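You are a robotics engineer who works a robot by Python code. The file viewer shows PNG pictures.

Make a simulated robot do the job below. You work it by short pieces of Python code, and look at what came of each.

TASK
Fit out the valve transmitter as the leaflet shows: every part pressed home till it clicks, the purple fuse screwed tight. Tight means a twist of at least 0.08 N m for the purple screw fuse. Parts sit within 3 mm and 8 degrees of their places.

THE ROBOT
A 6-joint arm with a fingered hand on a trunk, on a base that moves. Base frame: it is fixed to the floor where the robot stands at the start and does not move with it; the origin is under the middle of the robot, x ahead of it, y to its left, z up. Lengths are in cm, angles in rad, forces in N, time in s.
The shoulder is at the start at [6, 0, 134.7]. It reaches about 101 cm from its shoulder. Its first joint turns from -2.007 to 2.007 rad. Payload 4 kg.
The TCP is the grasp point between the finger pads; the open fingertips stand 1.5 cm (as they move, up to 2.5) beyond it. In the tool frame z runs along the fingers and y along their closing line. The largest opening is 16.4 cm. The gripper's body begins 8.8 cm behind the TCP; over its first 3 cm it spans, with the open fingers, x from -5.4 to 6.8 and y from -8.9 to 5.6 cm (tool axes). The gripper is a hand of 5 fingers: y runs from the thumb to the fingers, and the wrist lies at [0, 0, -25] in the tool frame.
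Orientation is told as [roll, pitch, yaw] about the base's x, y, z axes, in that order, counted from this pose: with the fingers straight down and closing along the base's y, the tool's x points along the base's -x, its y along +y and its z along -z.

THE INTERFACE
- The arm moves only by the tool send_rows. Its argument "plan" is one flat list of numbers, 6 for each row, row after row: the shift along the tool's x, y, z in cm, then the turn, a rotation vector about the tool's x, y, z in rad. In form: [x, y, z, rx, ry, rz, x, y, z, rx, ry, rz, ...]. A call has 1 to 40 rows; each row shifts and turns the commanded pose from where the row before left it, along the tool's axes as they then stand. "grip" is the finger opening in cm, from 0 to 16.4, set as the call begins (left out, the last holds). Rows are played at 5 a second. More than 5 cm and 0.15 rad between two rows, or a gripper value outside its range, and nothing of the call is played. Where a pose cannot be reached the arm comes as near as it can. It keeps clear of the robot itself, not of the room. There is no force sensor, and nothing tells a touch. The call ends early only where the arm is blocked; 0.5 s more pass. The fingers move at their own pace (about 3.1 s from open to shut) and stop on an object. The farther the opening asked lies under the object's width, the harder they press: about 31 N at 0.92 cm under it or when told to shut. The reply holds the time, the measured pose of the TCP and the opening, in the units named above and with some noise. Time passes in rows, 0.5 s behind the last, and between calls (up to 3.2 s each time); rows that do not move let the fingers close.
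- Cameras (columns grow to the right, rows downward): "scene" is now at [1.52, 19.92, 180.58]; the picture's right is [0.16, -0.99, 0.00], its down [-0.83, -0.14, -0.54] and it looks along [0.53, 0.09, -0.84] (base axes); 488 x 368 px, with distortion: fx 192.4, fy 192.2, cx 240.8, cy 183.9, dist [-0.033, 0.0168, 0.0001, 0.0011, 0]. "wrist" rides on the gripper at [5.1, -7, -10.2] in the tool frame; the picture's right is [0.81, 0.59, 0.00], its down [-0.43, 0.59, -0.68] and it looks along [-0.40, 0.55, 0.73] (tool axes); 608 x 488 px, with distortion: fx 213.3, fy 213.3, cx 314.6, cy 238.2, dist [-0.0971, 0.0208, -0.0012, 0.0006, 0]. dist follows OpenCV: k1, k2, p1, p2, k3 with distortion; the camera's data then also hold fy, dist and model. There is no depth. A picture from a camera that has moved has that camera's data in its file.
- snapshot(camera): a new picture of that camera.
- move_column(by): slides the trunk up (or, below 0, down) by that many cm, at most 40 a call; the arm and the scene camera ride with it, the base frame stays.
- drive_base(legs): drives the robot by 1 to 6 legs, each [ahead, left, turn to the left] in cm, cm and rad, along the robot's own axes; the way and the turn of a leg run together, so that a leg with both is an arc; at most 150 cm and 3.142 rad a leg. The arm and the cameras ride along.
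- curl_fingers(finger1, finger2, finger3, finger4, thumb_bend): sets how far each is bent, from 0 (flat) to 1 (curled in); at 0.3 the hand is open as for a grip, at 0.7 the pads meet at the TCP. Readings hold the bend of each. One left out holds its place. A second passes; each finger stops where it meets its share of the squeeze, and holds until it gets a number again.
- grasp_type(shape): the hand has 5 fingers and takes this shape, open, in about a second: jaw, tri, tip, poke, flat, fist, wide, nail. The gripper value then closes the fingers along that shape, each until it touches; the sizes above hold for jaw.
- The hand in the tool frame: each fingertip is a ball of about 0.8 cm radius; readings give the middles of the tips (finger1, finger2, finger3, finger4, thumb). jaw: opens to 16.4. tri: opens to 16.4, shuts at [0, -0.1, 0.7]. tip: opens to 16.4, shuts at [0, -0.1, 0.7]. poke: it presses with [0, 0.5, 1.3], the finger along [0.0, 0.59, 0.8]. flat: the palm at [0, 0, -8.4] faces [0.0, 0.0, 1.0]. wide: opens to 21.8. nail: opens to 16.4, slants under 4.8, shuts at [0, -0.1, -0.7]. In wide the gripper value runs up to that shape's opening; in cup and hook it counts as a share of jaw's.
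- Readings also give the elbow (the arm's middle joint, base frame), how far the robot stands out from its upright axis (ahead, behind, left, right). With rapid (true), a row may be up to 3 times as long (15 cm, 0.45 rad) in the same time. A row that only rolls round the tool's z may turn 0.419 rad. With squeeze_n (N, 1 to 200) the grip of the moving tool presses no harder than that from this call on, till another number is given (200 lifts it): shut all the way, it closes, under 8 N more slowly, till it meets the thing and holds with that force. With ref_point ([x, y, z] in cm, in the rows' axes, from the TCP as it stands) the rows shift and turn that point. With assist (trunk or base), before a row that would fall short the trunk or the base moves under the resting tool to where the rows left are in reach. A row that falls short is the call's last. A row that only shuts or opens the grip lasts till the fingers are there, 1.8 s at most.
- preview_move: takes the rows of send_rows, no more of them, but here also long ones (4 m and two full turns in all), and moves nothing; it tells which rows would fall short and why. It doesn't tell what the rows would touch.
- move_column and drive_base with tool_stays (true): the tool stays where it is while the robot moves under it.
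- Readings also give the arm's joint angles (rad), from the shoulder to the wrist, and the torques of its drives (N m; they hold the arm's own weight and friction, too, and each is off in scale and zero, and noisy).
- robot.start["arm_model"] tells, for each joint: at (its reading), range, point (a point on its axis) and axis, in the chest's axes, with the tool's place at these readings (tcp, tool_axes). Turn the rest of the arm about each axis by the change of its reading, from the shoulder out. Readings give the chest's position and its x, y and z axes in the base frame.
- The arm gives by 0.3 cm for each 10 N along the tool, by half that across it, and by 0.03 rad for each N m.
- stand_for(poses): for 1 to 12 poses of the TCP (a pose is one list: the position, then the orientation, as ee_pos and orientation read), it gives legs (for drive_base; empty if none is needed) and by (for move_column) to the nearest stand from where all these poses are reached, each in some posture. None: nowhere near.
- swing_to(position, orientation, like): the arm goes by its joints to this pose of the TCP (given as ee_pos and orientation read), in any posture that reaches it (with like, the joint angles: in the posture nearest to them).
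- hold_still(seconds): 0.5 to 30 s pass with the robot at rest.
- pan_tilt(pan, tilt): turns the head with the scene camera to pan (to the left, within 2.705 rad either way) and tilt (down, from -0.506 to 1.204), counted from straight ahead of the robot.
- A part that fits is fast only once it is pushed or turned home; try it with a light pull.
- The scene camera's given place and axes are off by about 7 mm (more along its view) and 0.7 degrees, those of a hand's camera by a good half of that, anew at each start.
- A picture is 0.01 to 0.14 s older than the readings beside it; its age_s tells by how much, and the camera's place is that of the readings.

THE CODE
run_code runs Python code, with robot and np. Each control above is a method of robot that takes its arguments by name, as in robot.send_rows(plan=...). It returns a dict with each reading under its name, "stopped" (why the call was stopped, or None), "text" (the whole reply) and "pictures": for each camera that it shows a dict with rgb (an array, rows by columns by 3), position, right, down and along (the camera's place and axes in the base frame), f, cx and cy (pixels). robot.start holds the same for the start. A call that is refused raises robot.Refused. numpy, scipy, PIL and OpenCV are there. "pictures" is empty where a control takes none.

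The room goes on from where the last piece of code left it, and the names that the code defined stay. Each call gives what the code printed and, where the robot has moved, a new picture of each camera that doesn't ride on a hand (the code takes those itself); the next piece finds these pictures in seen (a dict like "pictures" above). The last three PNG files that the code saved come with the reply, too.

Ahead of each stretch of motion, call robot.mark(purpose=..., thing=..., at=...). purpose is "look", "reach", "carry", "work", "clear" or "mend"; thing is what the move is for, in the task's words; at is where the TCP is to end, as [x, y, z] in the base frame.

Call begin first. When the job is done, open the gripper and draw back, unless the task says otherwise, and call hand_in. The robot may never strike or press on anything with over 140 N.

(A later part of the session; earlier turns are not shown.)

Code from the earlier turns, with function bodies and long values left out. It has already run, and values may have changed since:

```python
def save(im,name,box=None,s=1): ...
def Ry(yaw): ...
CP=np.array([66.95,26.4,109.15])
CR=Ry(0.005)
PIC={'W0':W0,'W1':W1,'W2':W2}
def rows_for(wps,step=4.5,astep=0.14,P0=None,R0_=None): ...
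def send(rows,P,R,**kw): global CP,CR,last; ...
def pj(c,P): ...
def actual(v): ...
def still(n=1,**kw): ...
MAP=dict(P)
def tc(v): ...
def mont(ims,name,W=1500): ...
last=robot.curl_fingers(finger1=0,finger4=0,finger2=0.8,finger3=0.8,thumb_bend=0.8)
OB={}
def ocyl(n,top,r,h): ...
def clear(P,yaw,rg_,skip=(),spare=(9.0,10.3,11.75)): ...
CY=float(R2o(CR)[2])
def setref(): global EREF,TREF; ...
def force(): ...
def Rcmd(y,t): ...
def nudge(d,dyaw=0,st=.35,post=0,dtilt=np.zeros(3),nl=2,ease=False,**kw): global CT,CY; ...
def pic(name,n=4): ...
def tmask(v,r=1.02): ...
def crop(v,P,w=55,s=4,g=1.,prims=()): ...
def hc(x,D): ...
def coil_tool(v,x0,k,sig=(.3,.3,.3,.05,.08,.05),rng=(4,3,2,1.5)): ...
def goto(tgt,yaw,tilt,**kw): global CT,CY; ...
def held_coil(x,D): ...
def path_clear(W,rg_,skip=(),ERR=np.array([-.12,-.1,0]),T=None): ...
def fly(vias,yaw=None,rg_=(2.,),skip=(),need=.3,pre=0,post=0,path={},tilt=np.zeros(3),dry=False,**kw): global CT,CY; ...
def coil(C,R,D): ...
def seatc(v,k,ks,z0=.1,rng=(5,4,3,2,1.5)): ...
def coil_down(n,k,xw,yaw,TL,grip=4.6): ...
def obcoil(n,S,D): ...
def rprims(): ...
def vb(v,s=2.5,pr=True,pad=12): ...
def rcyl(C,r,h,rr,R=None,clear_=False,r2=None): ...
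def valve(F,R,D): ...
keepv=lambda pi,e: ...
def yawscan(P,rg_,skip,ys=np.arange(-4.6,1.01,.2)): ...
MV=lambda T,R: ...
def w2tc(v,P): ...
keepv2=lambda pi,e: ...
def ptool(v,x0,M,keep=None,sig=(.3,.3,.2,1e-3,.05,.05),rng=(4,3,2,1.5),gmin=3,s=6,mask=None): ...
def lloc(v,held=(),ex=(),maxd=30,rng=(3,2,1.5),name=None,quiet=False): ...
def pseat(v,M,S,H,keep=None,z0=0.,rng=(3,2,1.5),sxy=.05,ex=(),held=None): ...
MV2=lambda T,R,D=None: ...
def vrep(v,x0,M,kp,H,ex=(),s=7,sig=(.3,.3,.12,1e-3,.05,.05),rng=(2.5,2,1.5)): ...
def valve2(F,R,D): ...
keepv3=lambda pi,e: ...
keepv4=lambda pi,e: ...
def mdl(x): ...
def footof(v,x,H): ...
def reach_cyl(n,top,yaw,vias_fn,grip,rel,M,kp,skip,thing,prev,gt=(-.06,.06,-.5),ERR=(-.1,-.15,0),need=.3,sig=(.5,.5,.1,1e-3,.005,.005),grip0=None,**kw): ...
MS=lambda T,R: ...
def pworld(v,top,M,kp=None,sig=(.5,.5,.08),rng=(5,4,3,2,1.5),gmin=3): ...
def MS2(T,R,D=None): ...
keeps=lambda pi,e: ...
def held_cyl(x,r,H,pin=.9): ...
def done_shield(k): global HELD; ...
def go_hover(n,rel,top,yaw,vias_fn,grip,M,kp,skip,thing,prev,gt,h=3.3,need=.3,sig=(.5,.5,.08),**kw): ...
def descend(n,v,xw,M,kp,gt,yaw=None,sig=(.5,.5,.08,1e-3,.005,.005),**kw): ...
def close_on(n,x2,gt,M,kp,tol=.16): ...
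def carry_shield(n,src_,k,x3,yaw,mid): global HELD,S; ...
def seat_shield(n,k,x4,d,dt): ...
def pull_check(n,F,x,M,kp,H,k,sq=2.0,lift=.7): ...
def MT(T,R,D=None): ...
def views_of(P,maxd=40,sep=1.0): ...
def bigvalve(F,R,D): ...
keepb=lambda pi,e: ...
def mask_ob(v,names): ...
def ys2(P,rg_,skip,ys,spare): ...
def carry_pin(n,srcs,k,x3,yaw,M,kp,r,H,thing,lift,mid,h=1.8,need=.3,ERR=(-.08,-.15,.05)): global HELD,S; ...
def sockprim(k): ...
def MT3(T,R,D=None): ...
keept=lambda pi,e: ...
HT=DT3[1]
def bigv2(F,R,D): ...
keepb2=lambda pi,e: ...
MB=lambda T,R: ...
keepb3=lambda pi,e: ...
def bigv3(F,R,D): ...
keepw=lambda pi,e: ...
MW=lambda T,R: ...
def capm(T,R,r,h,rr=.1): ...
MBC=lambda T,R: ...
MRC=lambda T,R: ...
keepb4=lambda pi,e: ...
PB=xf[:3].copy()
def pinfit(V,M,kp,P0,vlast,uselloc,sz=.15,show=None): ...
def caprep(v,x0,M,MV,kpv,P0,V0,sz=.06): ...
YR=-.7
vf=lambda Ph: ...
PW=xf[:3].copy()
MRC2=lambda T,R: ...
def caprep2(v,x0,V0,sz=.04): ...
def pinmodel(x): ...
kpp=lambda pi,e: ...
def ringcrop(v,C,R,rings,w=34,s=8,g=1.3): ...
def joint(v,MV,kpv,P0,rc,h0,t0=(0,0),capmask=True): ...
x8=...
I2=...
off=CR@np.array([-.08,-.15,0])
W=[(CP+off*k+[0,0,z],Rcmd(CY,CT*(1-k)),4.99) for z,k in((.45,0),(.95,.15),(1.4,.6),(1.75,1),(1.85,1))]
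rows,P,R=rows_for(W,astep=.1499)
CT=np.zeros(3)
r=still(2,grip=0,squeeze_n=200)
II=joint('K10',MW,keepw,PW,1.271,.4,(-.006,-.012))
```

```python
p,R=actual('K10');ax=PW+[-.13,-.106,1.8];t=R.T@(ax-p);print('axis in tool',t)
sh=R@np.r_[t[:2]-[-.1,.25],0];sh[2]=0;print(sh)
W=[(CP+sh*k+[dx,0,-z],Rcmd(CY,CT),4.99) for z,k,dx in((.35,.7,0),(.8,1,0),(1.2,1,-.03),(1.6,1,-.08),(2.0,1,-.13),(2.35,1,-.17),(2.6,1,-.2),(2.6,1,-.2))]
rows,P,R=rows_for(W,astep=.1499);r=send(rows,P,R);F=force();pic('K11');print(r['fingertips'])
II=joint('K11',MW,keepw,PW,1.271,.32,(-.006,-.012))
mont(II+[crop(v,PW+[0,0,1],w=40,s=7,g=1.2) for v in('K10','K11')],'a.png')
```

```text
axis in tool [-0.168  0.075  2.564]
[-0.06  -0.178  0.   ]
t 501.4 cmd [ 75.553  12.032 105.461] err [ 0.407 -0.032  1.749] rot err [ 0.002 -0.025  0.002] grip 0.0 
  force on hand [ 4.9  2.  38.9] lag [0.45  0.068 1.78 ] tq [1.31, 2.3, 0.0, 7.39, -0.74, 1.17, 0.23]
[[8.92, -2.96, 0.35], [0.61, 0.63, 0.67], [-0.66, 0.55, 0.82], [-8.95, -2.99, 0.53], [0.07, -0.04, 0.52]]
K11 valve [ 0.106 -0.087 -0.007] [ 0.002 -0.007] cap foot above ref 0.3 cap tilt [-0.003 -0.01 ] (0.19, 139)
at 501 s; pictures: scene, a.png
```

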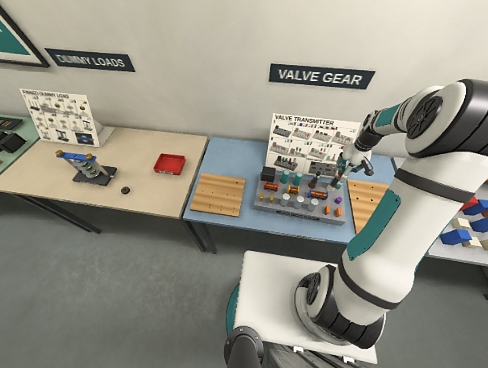

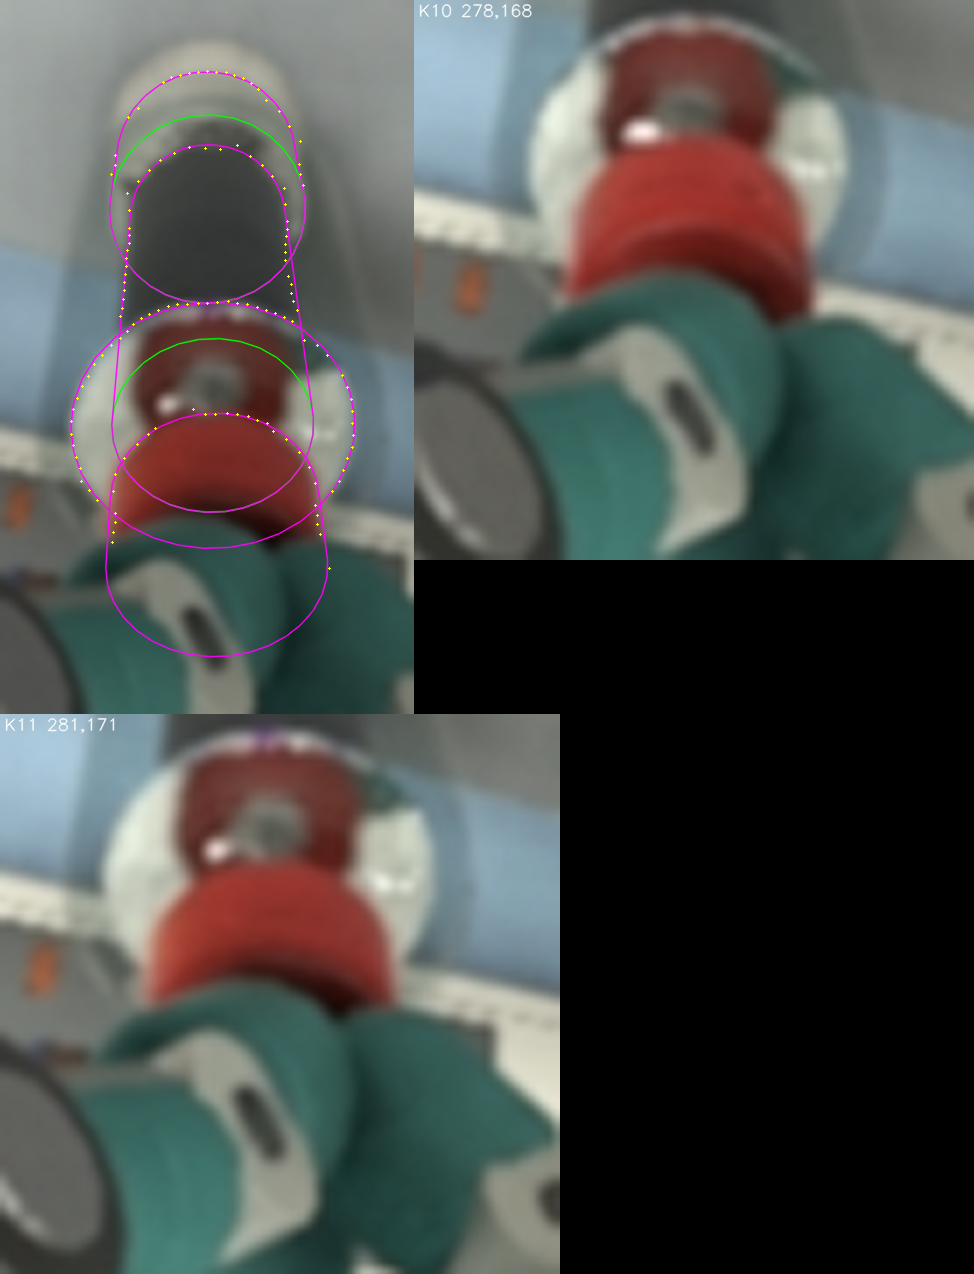

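```python
ocyl('p_rc',PW+[0,0,1.9],1.3,1.6)
t=tc('K11')
parts={k:np.array(o[1]) for k,o in OB.items() if k.startswith('p_') and k not in('p_ra','p_rb','p_ya','p_yb','p_ba','p_bb','p_bvp','p_wvp')};parts['fuse']=np.array(OB['fuse'][1])
print({k:np.round(v,1) for k,v in parts.items()})
for P,y in(((58,19,113),-.7),((56,22,115),-.85),((54,20,116),-.7)):
    R=Ry(y);print(P,y,clear(np.array(P,float),y,(9.,),())); print({k:tuple(pj(t,R.T@(v-np.array(P)))[0].round().astype(int).tolist()) for k,v in parts.items()})
save(PIC['W1']['rgb'],'a.png')
```

```text
{'p_o2': array([62.8, 10.3, 93.1]), 'p_w1': array([64.3, 40.7, 94.5]), 'p_o1': array([63. , 15.3, 93.3]), 'p_w2': array([64.5, 45.2, 94.5]), 'p_r': array([70.8, 41.4, 94.8]), 'p_y': array([70.3, 30.9, 94.7]), 'p_b': array([69.8, 19.5, 94.7]), 'p_k3': array([64. , 34.7, 95.4]), 'p_k2': array([63.7, 28.6, 95.4]), 'p_k1': array([63.4, 22.4, 95.4]), 'p_t2': array([77.4, 35.1, 95.5]), 'p_t1': array([77.1, 28.9, 95.4]), 'p_bv': array([76.6, 21.1, 96.4]), 'p_wv': array([76.1, 12.2, 97.7]), 'p_bc': array([ 76.6,  21.1, 101.7]), 'p_rc': array([ 76.1,  12.2, 104.7]), 'fuse': array([69.3,  9.5, 93.6])}
(58, 19, 113) -0.7 (12.4, 'p_bc')
{'p_o2': (249, 155), 'p_w1': (434, 212), 'p_o1': (283, 164), 'p_w2': (454, 218), 'p_r': (417, 241), 'p_y': (366, 228), 'p_b': (301, 212), 'p_k3': (405, 206), 'p_k2': (370, 195), 'p_k1': (330, 184), 'p_t2': (372, 262), 'p_t1': (342, 256), 'p_bv': (302, 251), 'p_wv': (250, 245), 'p_bc': (301, 274), 'p_rc': (239, 279), 'fuse': (241, 194)}
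(56, 22, 115) -0.85 (14.33, 'p_k1')
{'p_o2': (239, 169), 'p_w1': (422, 198), 'p_o1': (270, 173), 'p_w2': (445, 202), 'p_r': (412, 229), 'p_y': (358, 222), 'p_b': (294, 215), 'p_k3': (390, 196), 'p_k2': (353, 191), 'p_k1': (314, 186), 'p_t2': (370, 254), 'p_t1': (340, 251), 'p_bv': (301, 250), 'p_wv': (252, 250), 'p_bc': (300, 272), 'p_rc': (243, 281), 'fuse': (238, 205)}
(54, 20, 116) -0.7 (15.33, 'p_k1')
{'p_o2': (246, 170), 'p_w1': (410, 218), 'p_o1': (276, 178), 'p_w2': (430, 224), 'p_r': (397, 244), 'p_y': (350, 233), 'p_b': (292, 219), 'p_k3': (383, 213), 'p_k2': (351, 204), 'p_k1': (316, 195), 'p_t2': (357, 262), 'p_t1': (330, 257), 'p_bv': (294, 253), 'p_wv': (247, 248), 'p_bc': (292, 273), 'p_rc': (238, 278), 'fuse': (239, 203)}
at 501 s; pictures: a.png
```

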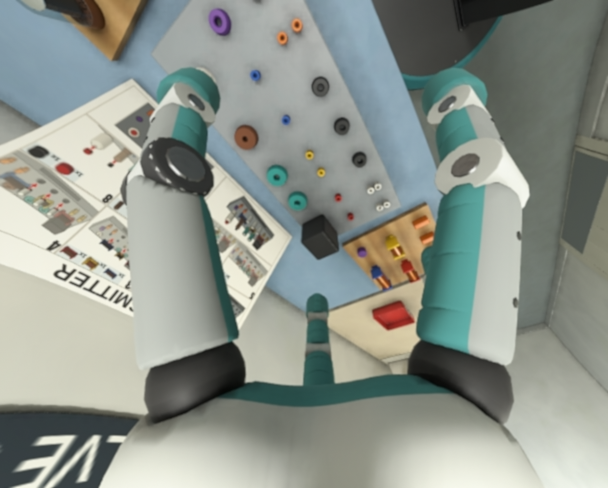

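```python
PE=np.array([54.,21.5,116.])
robot.mark(purpose='clear',thing='red cap',at=[float(a) for a in PE])
W=[(CP+[dx,0,z],Rcmd(CY,CT),4.99) for z,dx in((.5,.07),(1.2,.16),(2.1,.25),(3.3,.25),(4.4,.1))]
rows,P,R=rows_for(W,astep=.1499);r=send(rows,P,R);pic('K12')
fly([CP+[-2,.5,3.2],PE],YR,rg_=(1.,4.,9.),skip=[],need=1.,grip=16.4,squeeze_n=200)
pic('Z1');print(last['grip_width'],last['ee_pos'])
save(PIC['Z1']['rgb'],'a.png',box=(200,120,460,320),s=5)
II=joint('K12',MW,keepw,PW,1.271,.3,(-.006,-.012));mont(II,'b.png')
```

```text
t 502.9 cmd [ 75.653  12.032 109.861] err [ 0.097 -0.152 -0.051] rot err [-0.001  0.003  0.004] grip 0.0 
rows 10 clearance (2.74, 'leaflet', 0)
t 505.9 cmd [ 54.   21.5 116. ] err [-0.04 -0.28 -0.16] rot err [-0.002  0.002  0.004] grip 16.39 
16.39 [53.96, 21.22, 115.84]
K12 valve [ 0.164 -0.103 -0.01 ] [ 0.004 -0.008] cap foot above ref 0.307 cap tilt [ 0.001 -0.008] (0.23, 121)
at 506 s; pictures: scene, a.png, b.png
```

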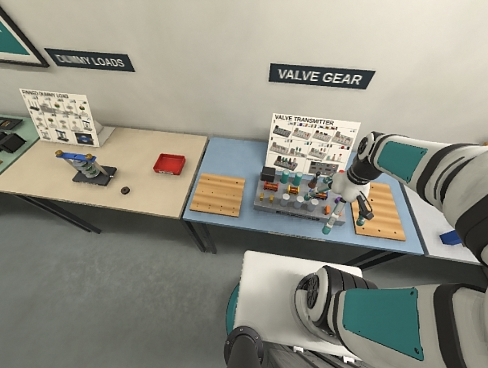

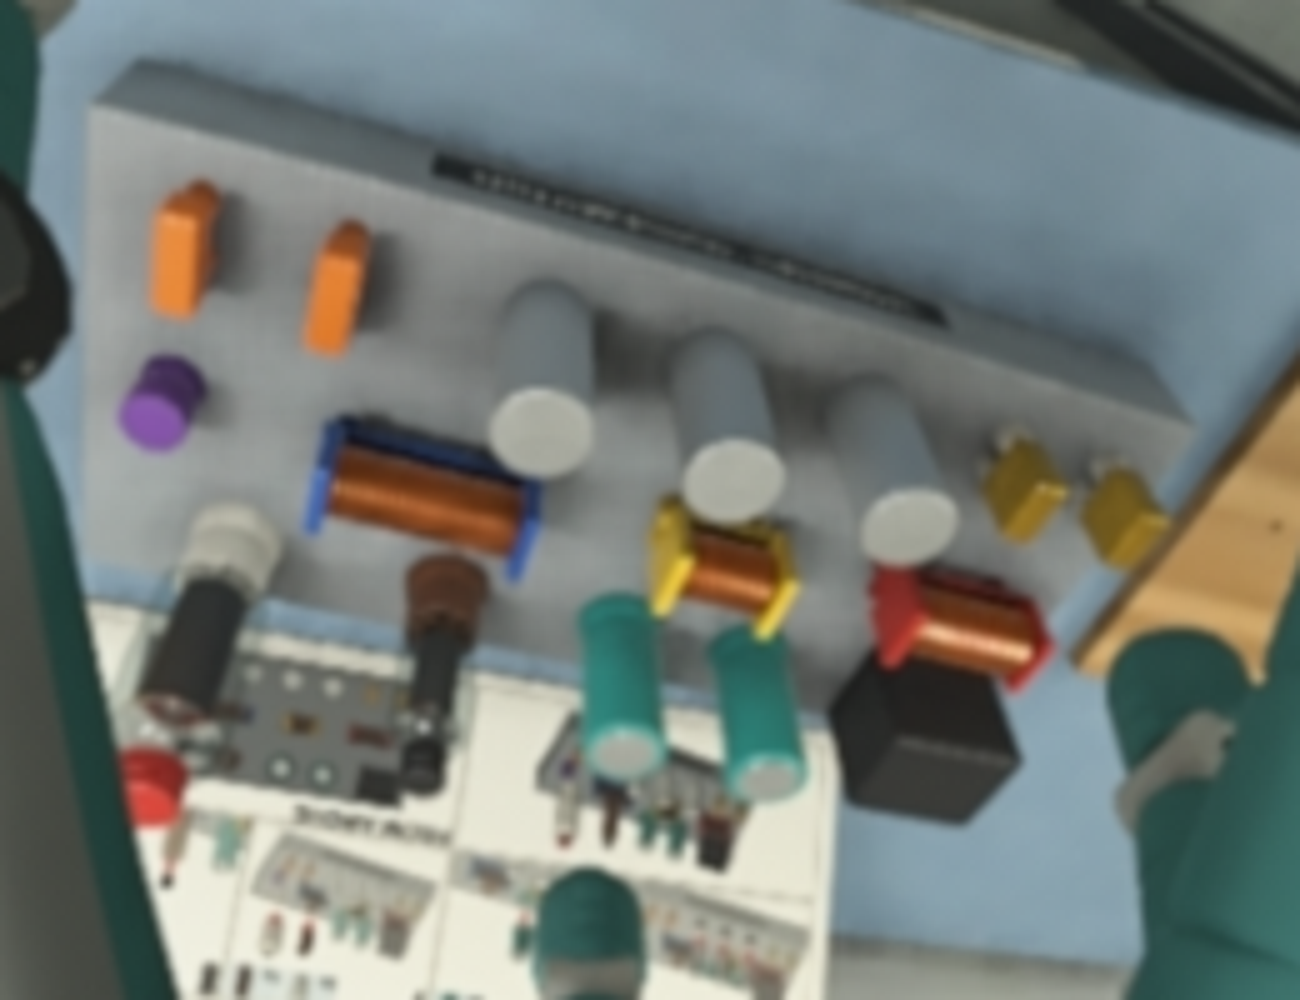

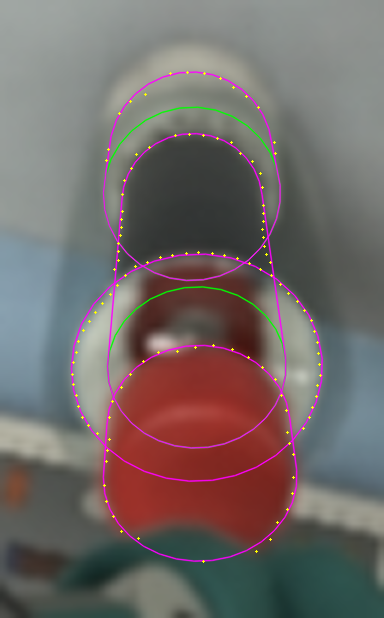

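```python
I=lloc('Z1',maxd=50,name='a.png')
for k in('t1','t2'):
    x,_=pworld('Z1',MAP[k]+[0,0,HT+.1],MT3,keept,sig=(.3,.3,.1),rng=(3,2,1.5))
joint('Z1',MB,keepb4,PB,.873,.15);
s=robot.snapshot(camera='scene')['pictures']['scene']['rgb']
save(np.vstack([robot.start['pictures']['scene']['rgb'],s]),'b.png',s=2)
import os;print(sorted(os.listdir('.')))
mont([PIC[v]['rgb'] for v in('L1','L2','L3','Z1')],'c.png',W=1300)
```

```text
lloc Z1 [0.001 0.001 0.002 0.063 0.059 0.025] (0.3, 523)
Z1 world [77.107 28.907 99.177] moved [-0.022  0.004  0.004] (0.48, 66)
Z1 world [77.384 35.104 99.191] moved [-0.027  0.011  0.001] (0.49, 62)
Z1 valve [-0.004 -0.038 -0.005] [ 0.004 -0.   ] cap foot above ref 0.076 cap tilt [0.004 0.   ] (0.26, 79)
['.link', '.mark', '.new', '.shown', 'G19.png', 'G20.png', 'a.png', 'b.png', 'bc.png', 'c.png', 'now.json', 'pics', 'printed.txt', 'rc.png', 'w.png']
at 506 s; pictures: a.png, b.png, c.png
```

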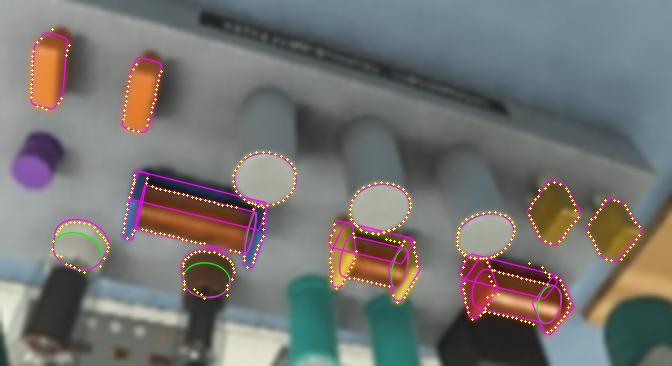

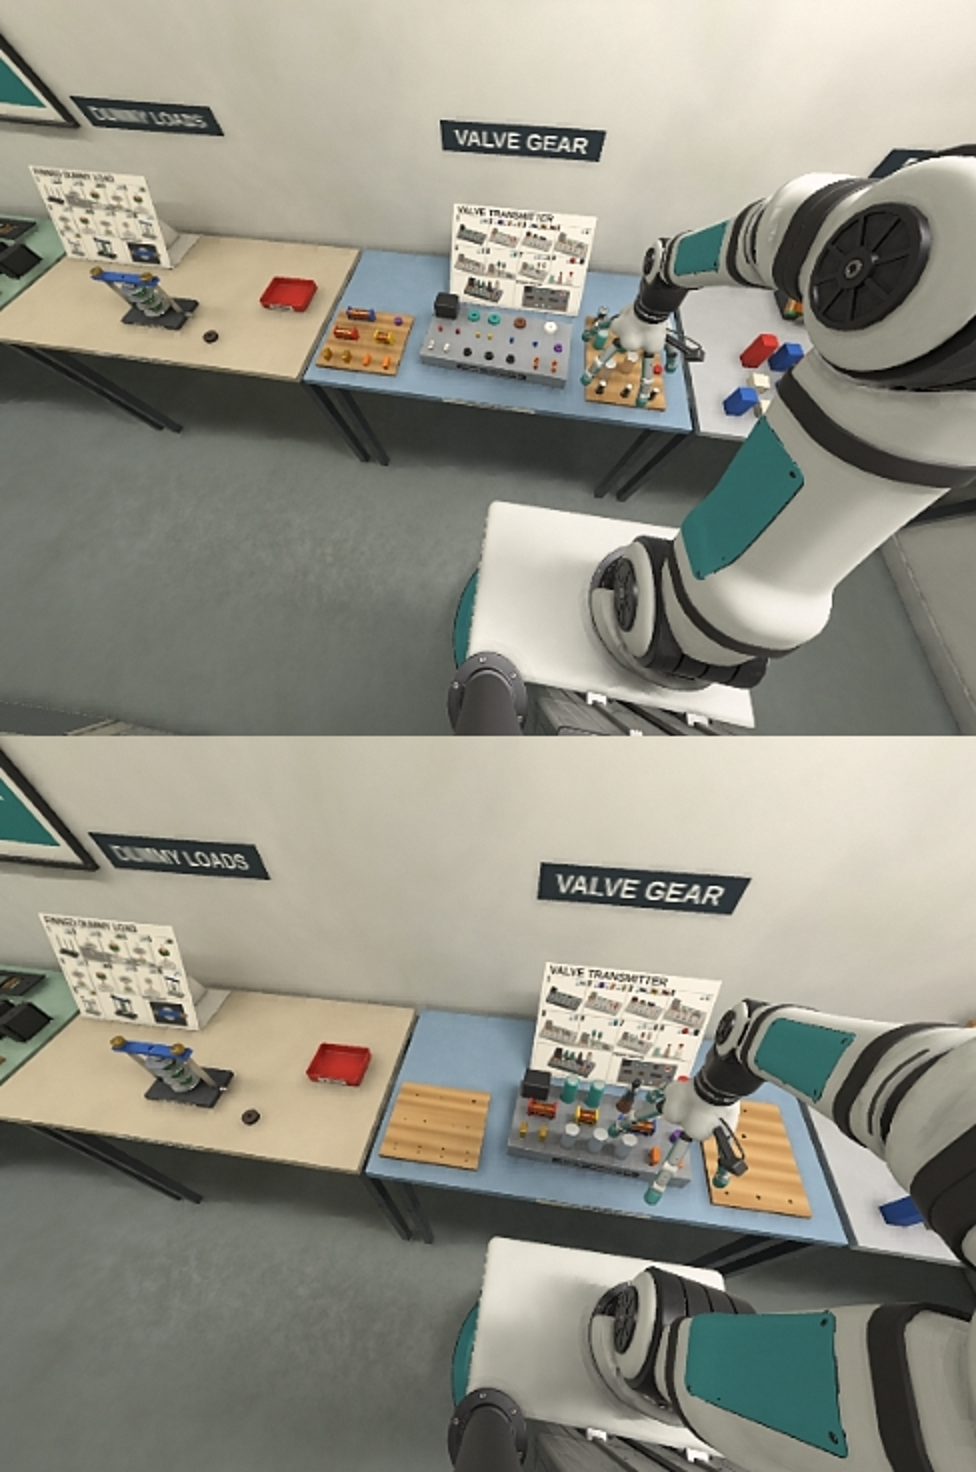

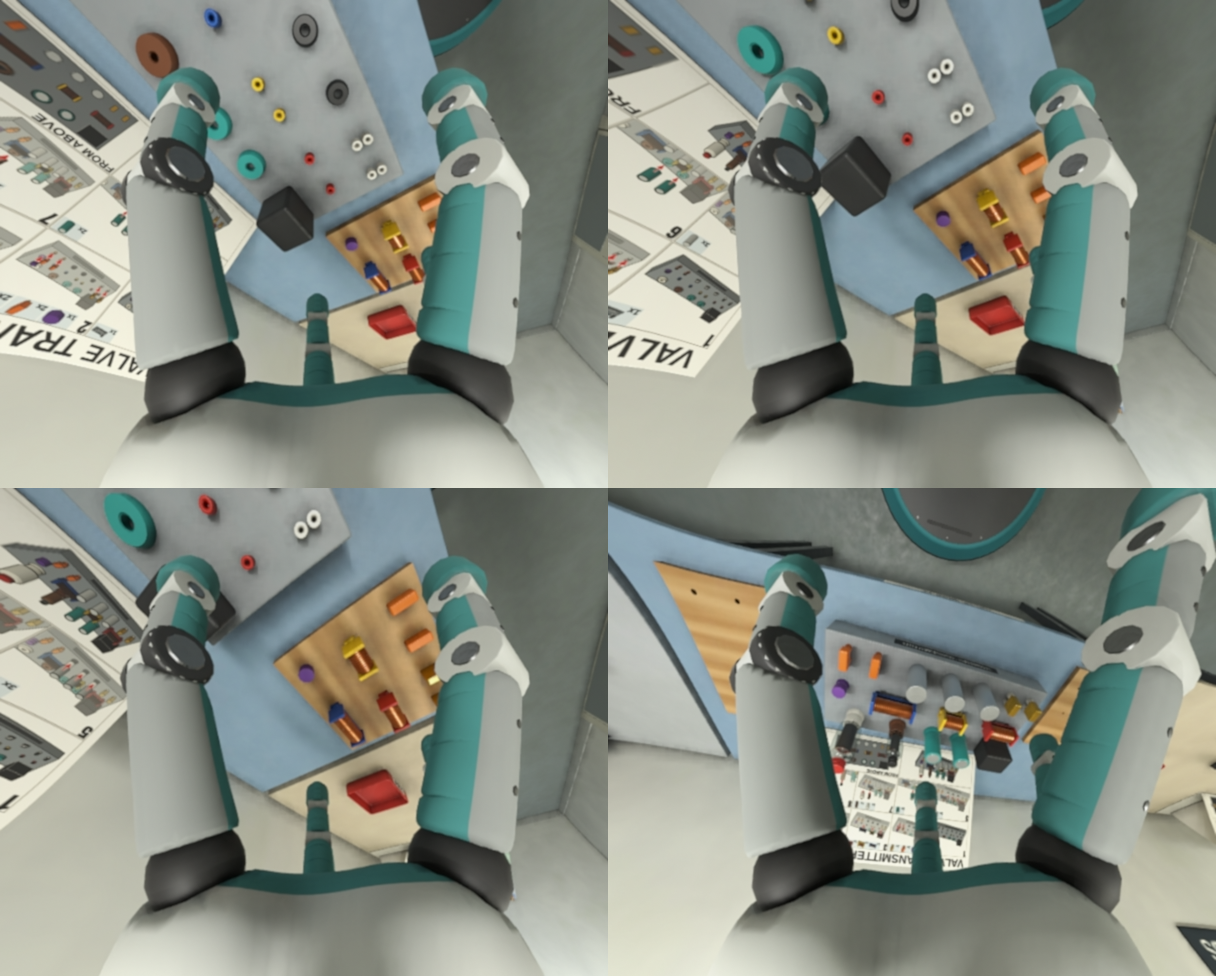

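```python
for v in [k for k in PIC if k.startswith('F')]:
    r=PIC[v]['r'];print(v,r['clock'],r['ee_pos'],r['orientation'][2],r['grip_width'],'tq7',r['joint torques'][6])
P=np.array(OB['fuse'][1]);mont([crop(v,P,w=30,s=6,g=1.3) for v in('E4','J5','H5','Z1')],'a.png')
```

```text
F1 10.6 [74.27, 59.87, 100.83] 0.501 5.21 tq7 0.2
F2 11.8 [75.02, 59.14, 92.68] 0.5 3.79 tq7 0.32
F2b 12.3 [75.04, 59.15, 92.68] 0.5 3.84 tq7 0.27
F3 13.5 [75.3, 59.27, 89.0] 0.5 3.84 tq7 0.24
F4 14.8 [75.3, 59.22, 89.02] 0.5 1.84 tq7 0.24
F5 16.3 [75.18, 59.23, 97.08] 0.5 1.9 tq7 0.24
F6 18.3 [69.03, 35.97, 101.34] 0.684 1.9 tq7 0.18
F7 20.8 [69.05, 9.61, 99.02] 0.899 1.9 tq7 0.26
F8 22.0 [69.46, 9.69, 96.09] 0.899 1.9 tq7 0.36
F9 23.3 [69.24, 9.66, 94.97] 0.897 1.93 tq7 0.28
F10 24.2 [69.21, 9.89, 94.89] 0.899 9.76 tq7 0.17
F11 27.4 [69.48, 9.1, 94.95] -1.104 9.7 tq7 0.27
F12 30.4 [68.63, 9.16, 94.73] -2.9 9.7 tq7 0.24
F13 33.7 [68.88, 10.1, 94.59] 1.483 9.7 tq7 0.29
F14 36.2 [69.25, 9.56, 95.22] 1.485 4.21 tq7 0.2
F15 39.7 [69.26, 9.5, 94.75] 0.904 4.21 tq7 0.26
F16 42.4 [69.14, 9.59, 94.76] 0.9 2.08 tq7 0.23
F17 45.2 [69.3, 9.38, 94.55] -1.953 2.11 tq7 0.34
F18 48.0 [69.22, 9.59, 94.45] 1.482 2.11 tq7 0.37
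F19 55.2 [69.12, 9.48, 94.65] 0.894 2.29 tq7 0.25
F20 58.0 [69.23, 9.38, 94.59] -1.959 2.28 tq7 0.24
F21 59.8 [69.18, 9.33, 94.55] 2.873 2.29 tq7 0.28
F22 61.5 [69.29, 9.48, 94.55] 1.478 2.31 tq7 0.17
F23 67.8 [69.26, 9.6, 94.59] 0.898 2.02 tq7 0.31
F24 69.5 [69.34, 9.58, 94.54] -0.049 1.94 tq7 0.32
F25 71.1 [69.34, 9.43, 94.52] -1.0 1.9 tq7 0.42
F26 72.0 [69.18, 9.49, 94.57] -1.251 1.96 tq7 0.43
F27 74.5 [69.15, 9.72, 94.47] -1.595 2.0 tq7 0.5
F28 75.0 [69.16, 9.75, 94.48] -1.594 1.97 tq7 0.45
F29 76.5 [69.23, 9.36, 94.56] -1.601 3.83 tq7 0.26
at 506 s; pictures: a.png
```

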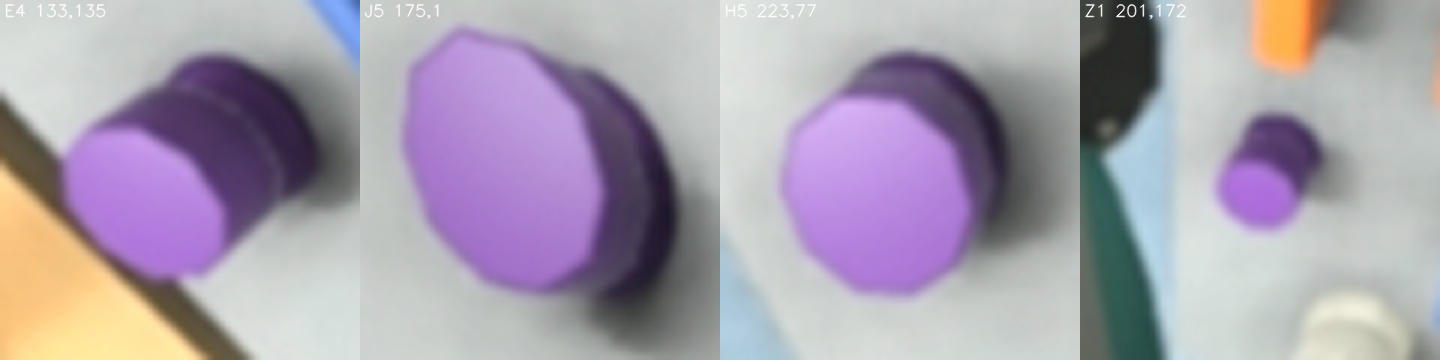

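Request:
hand_in()

```text
Handed in.
```

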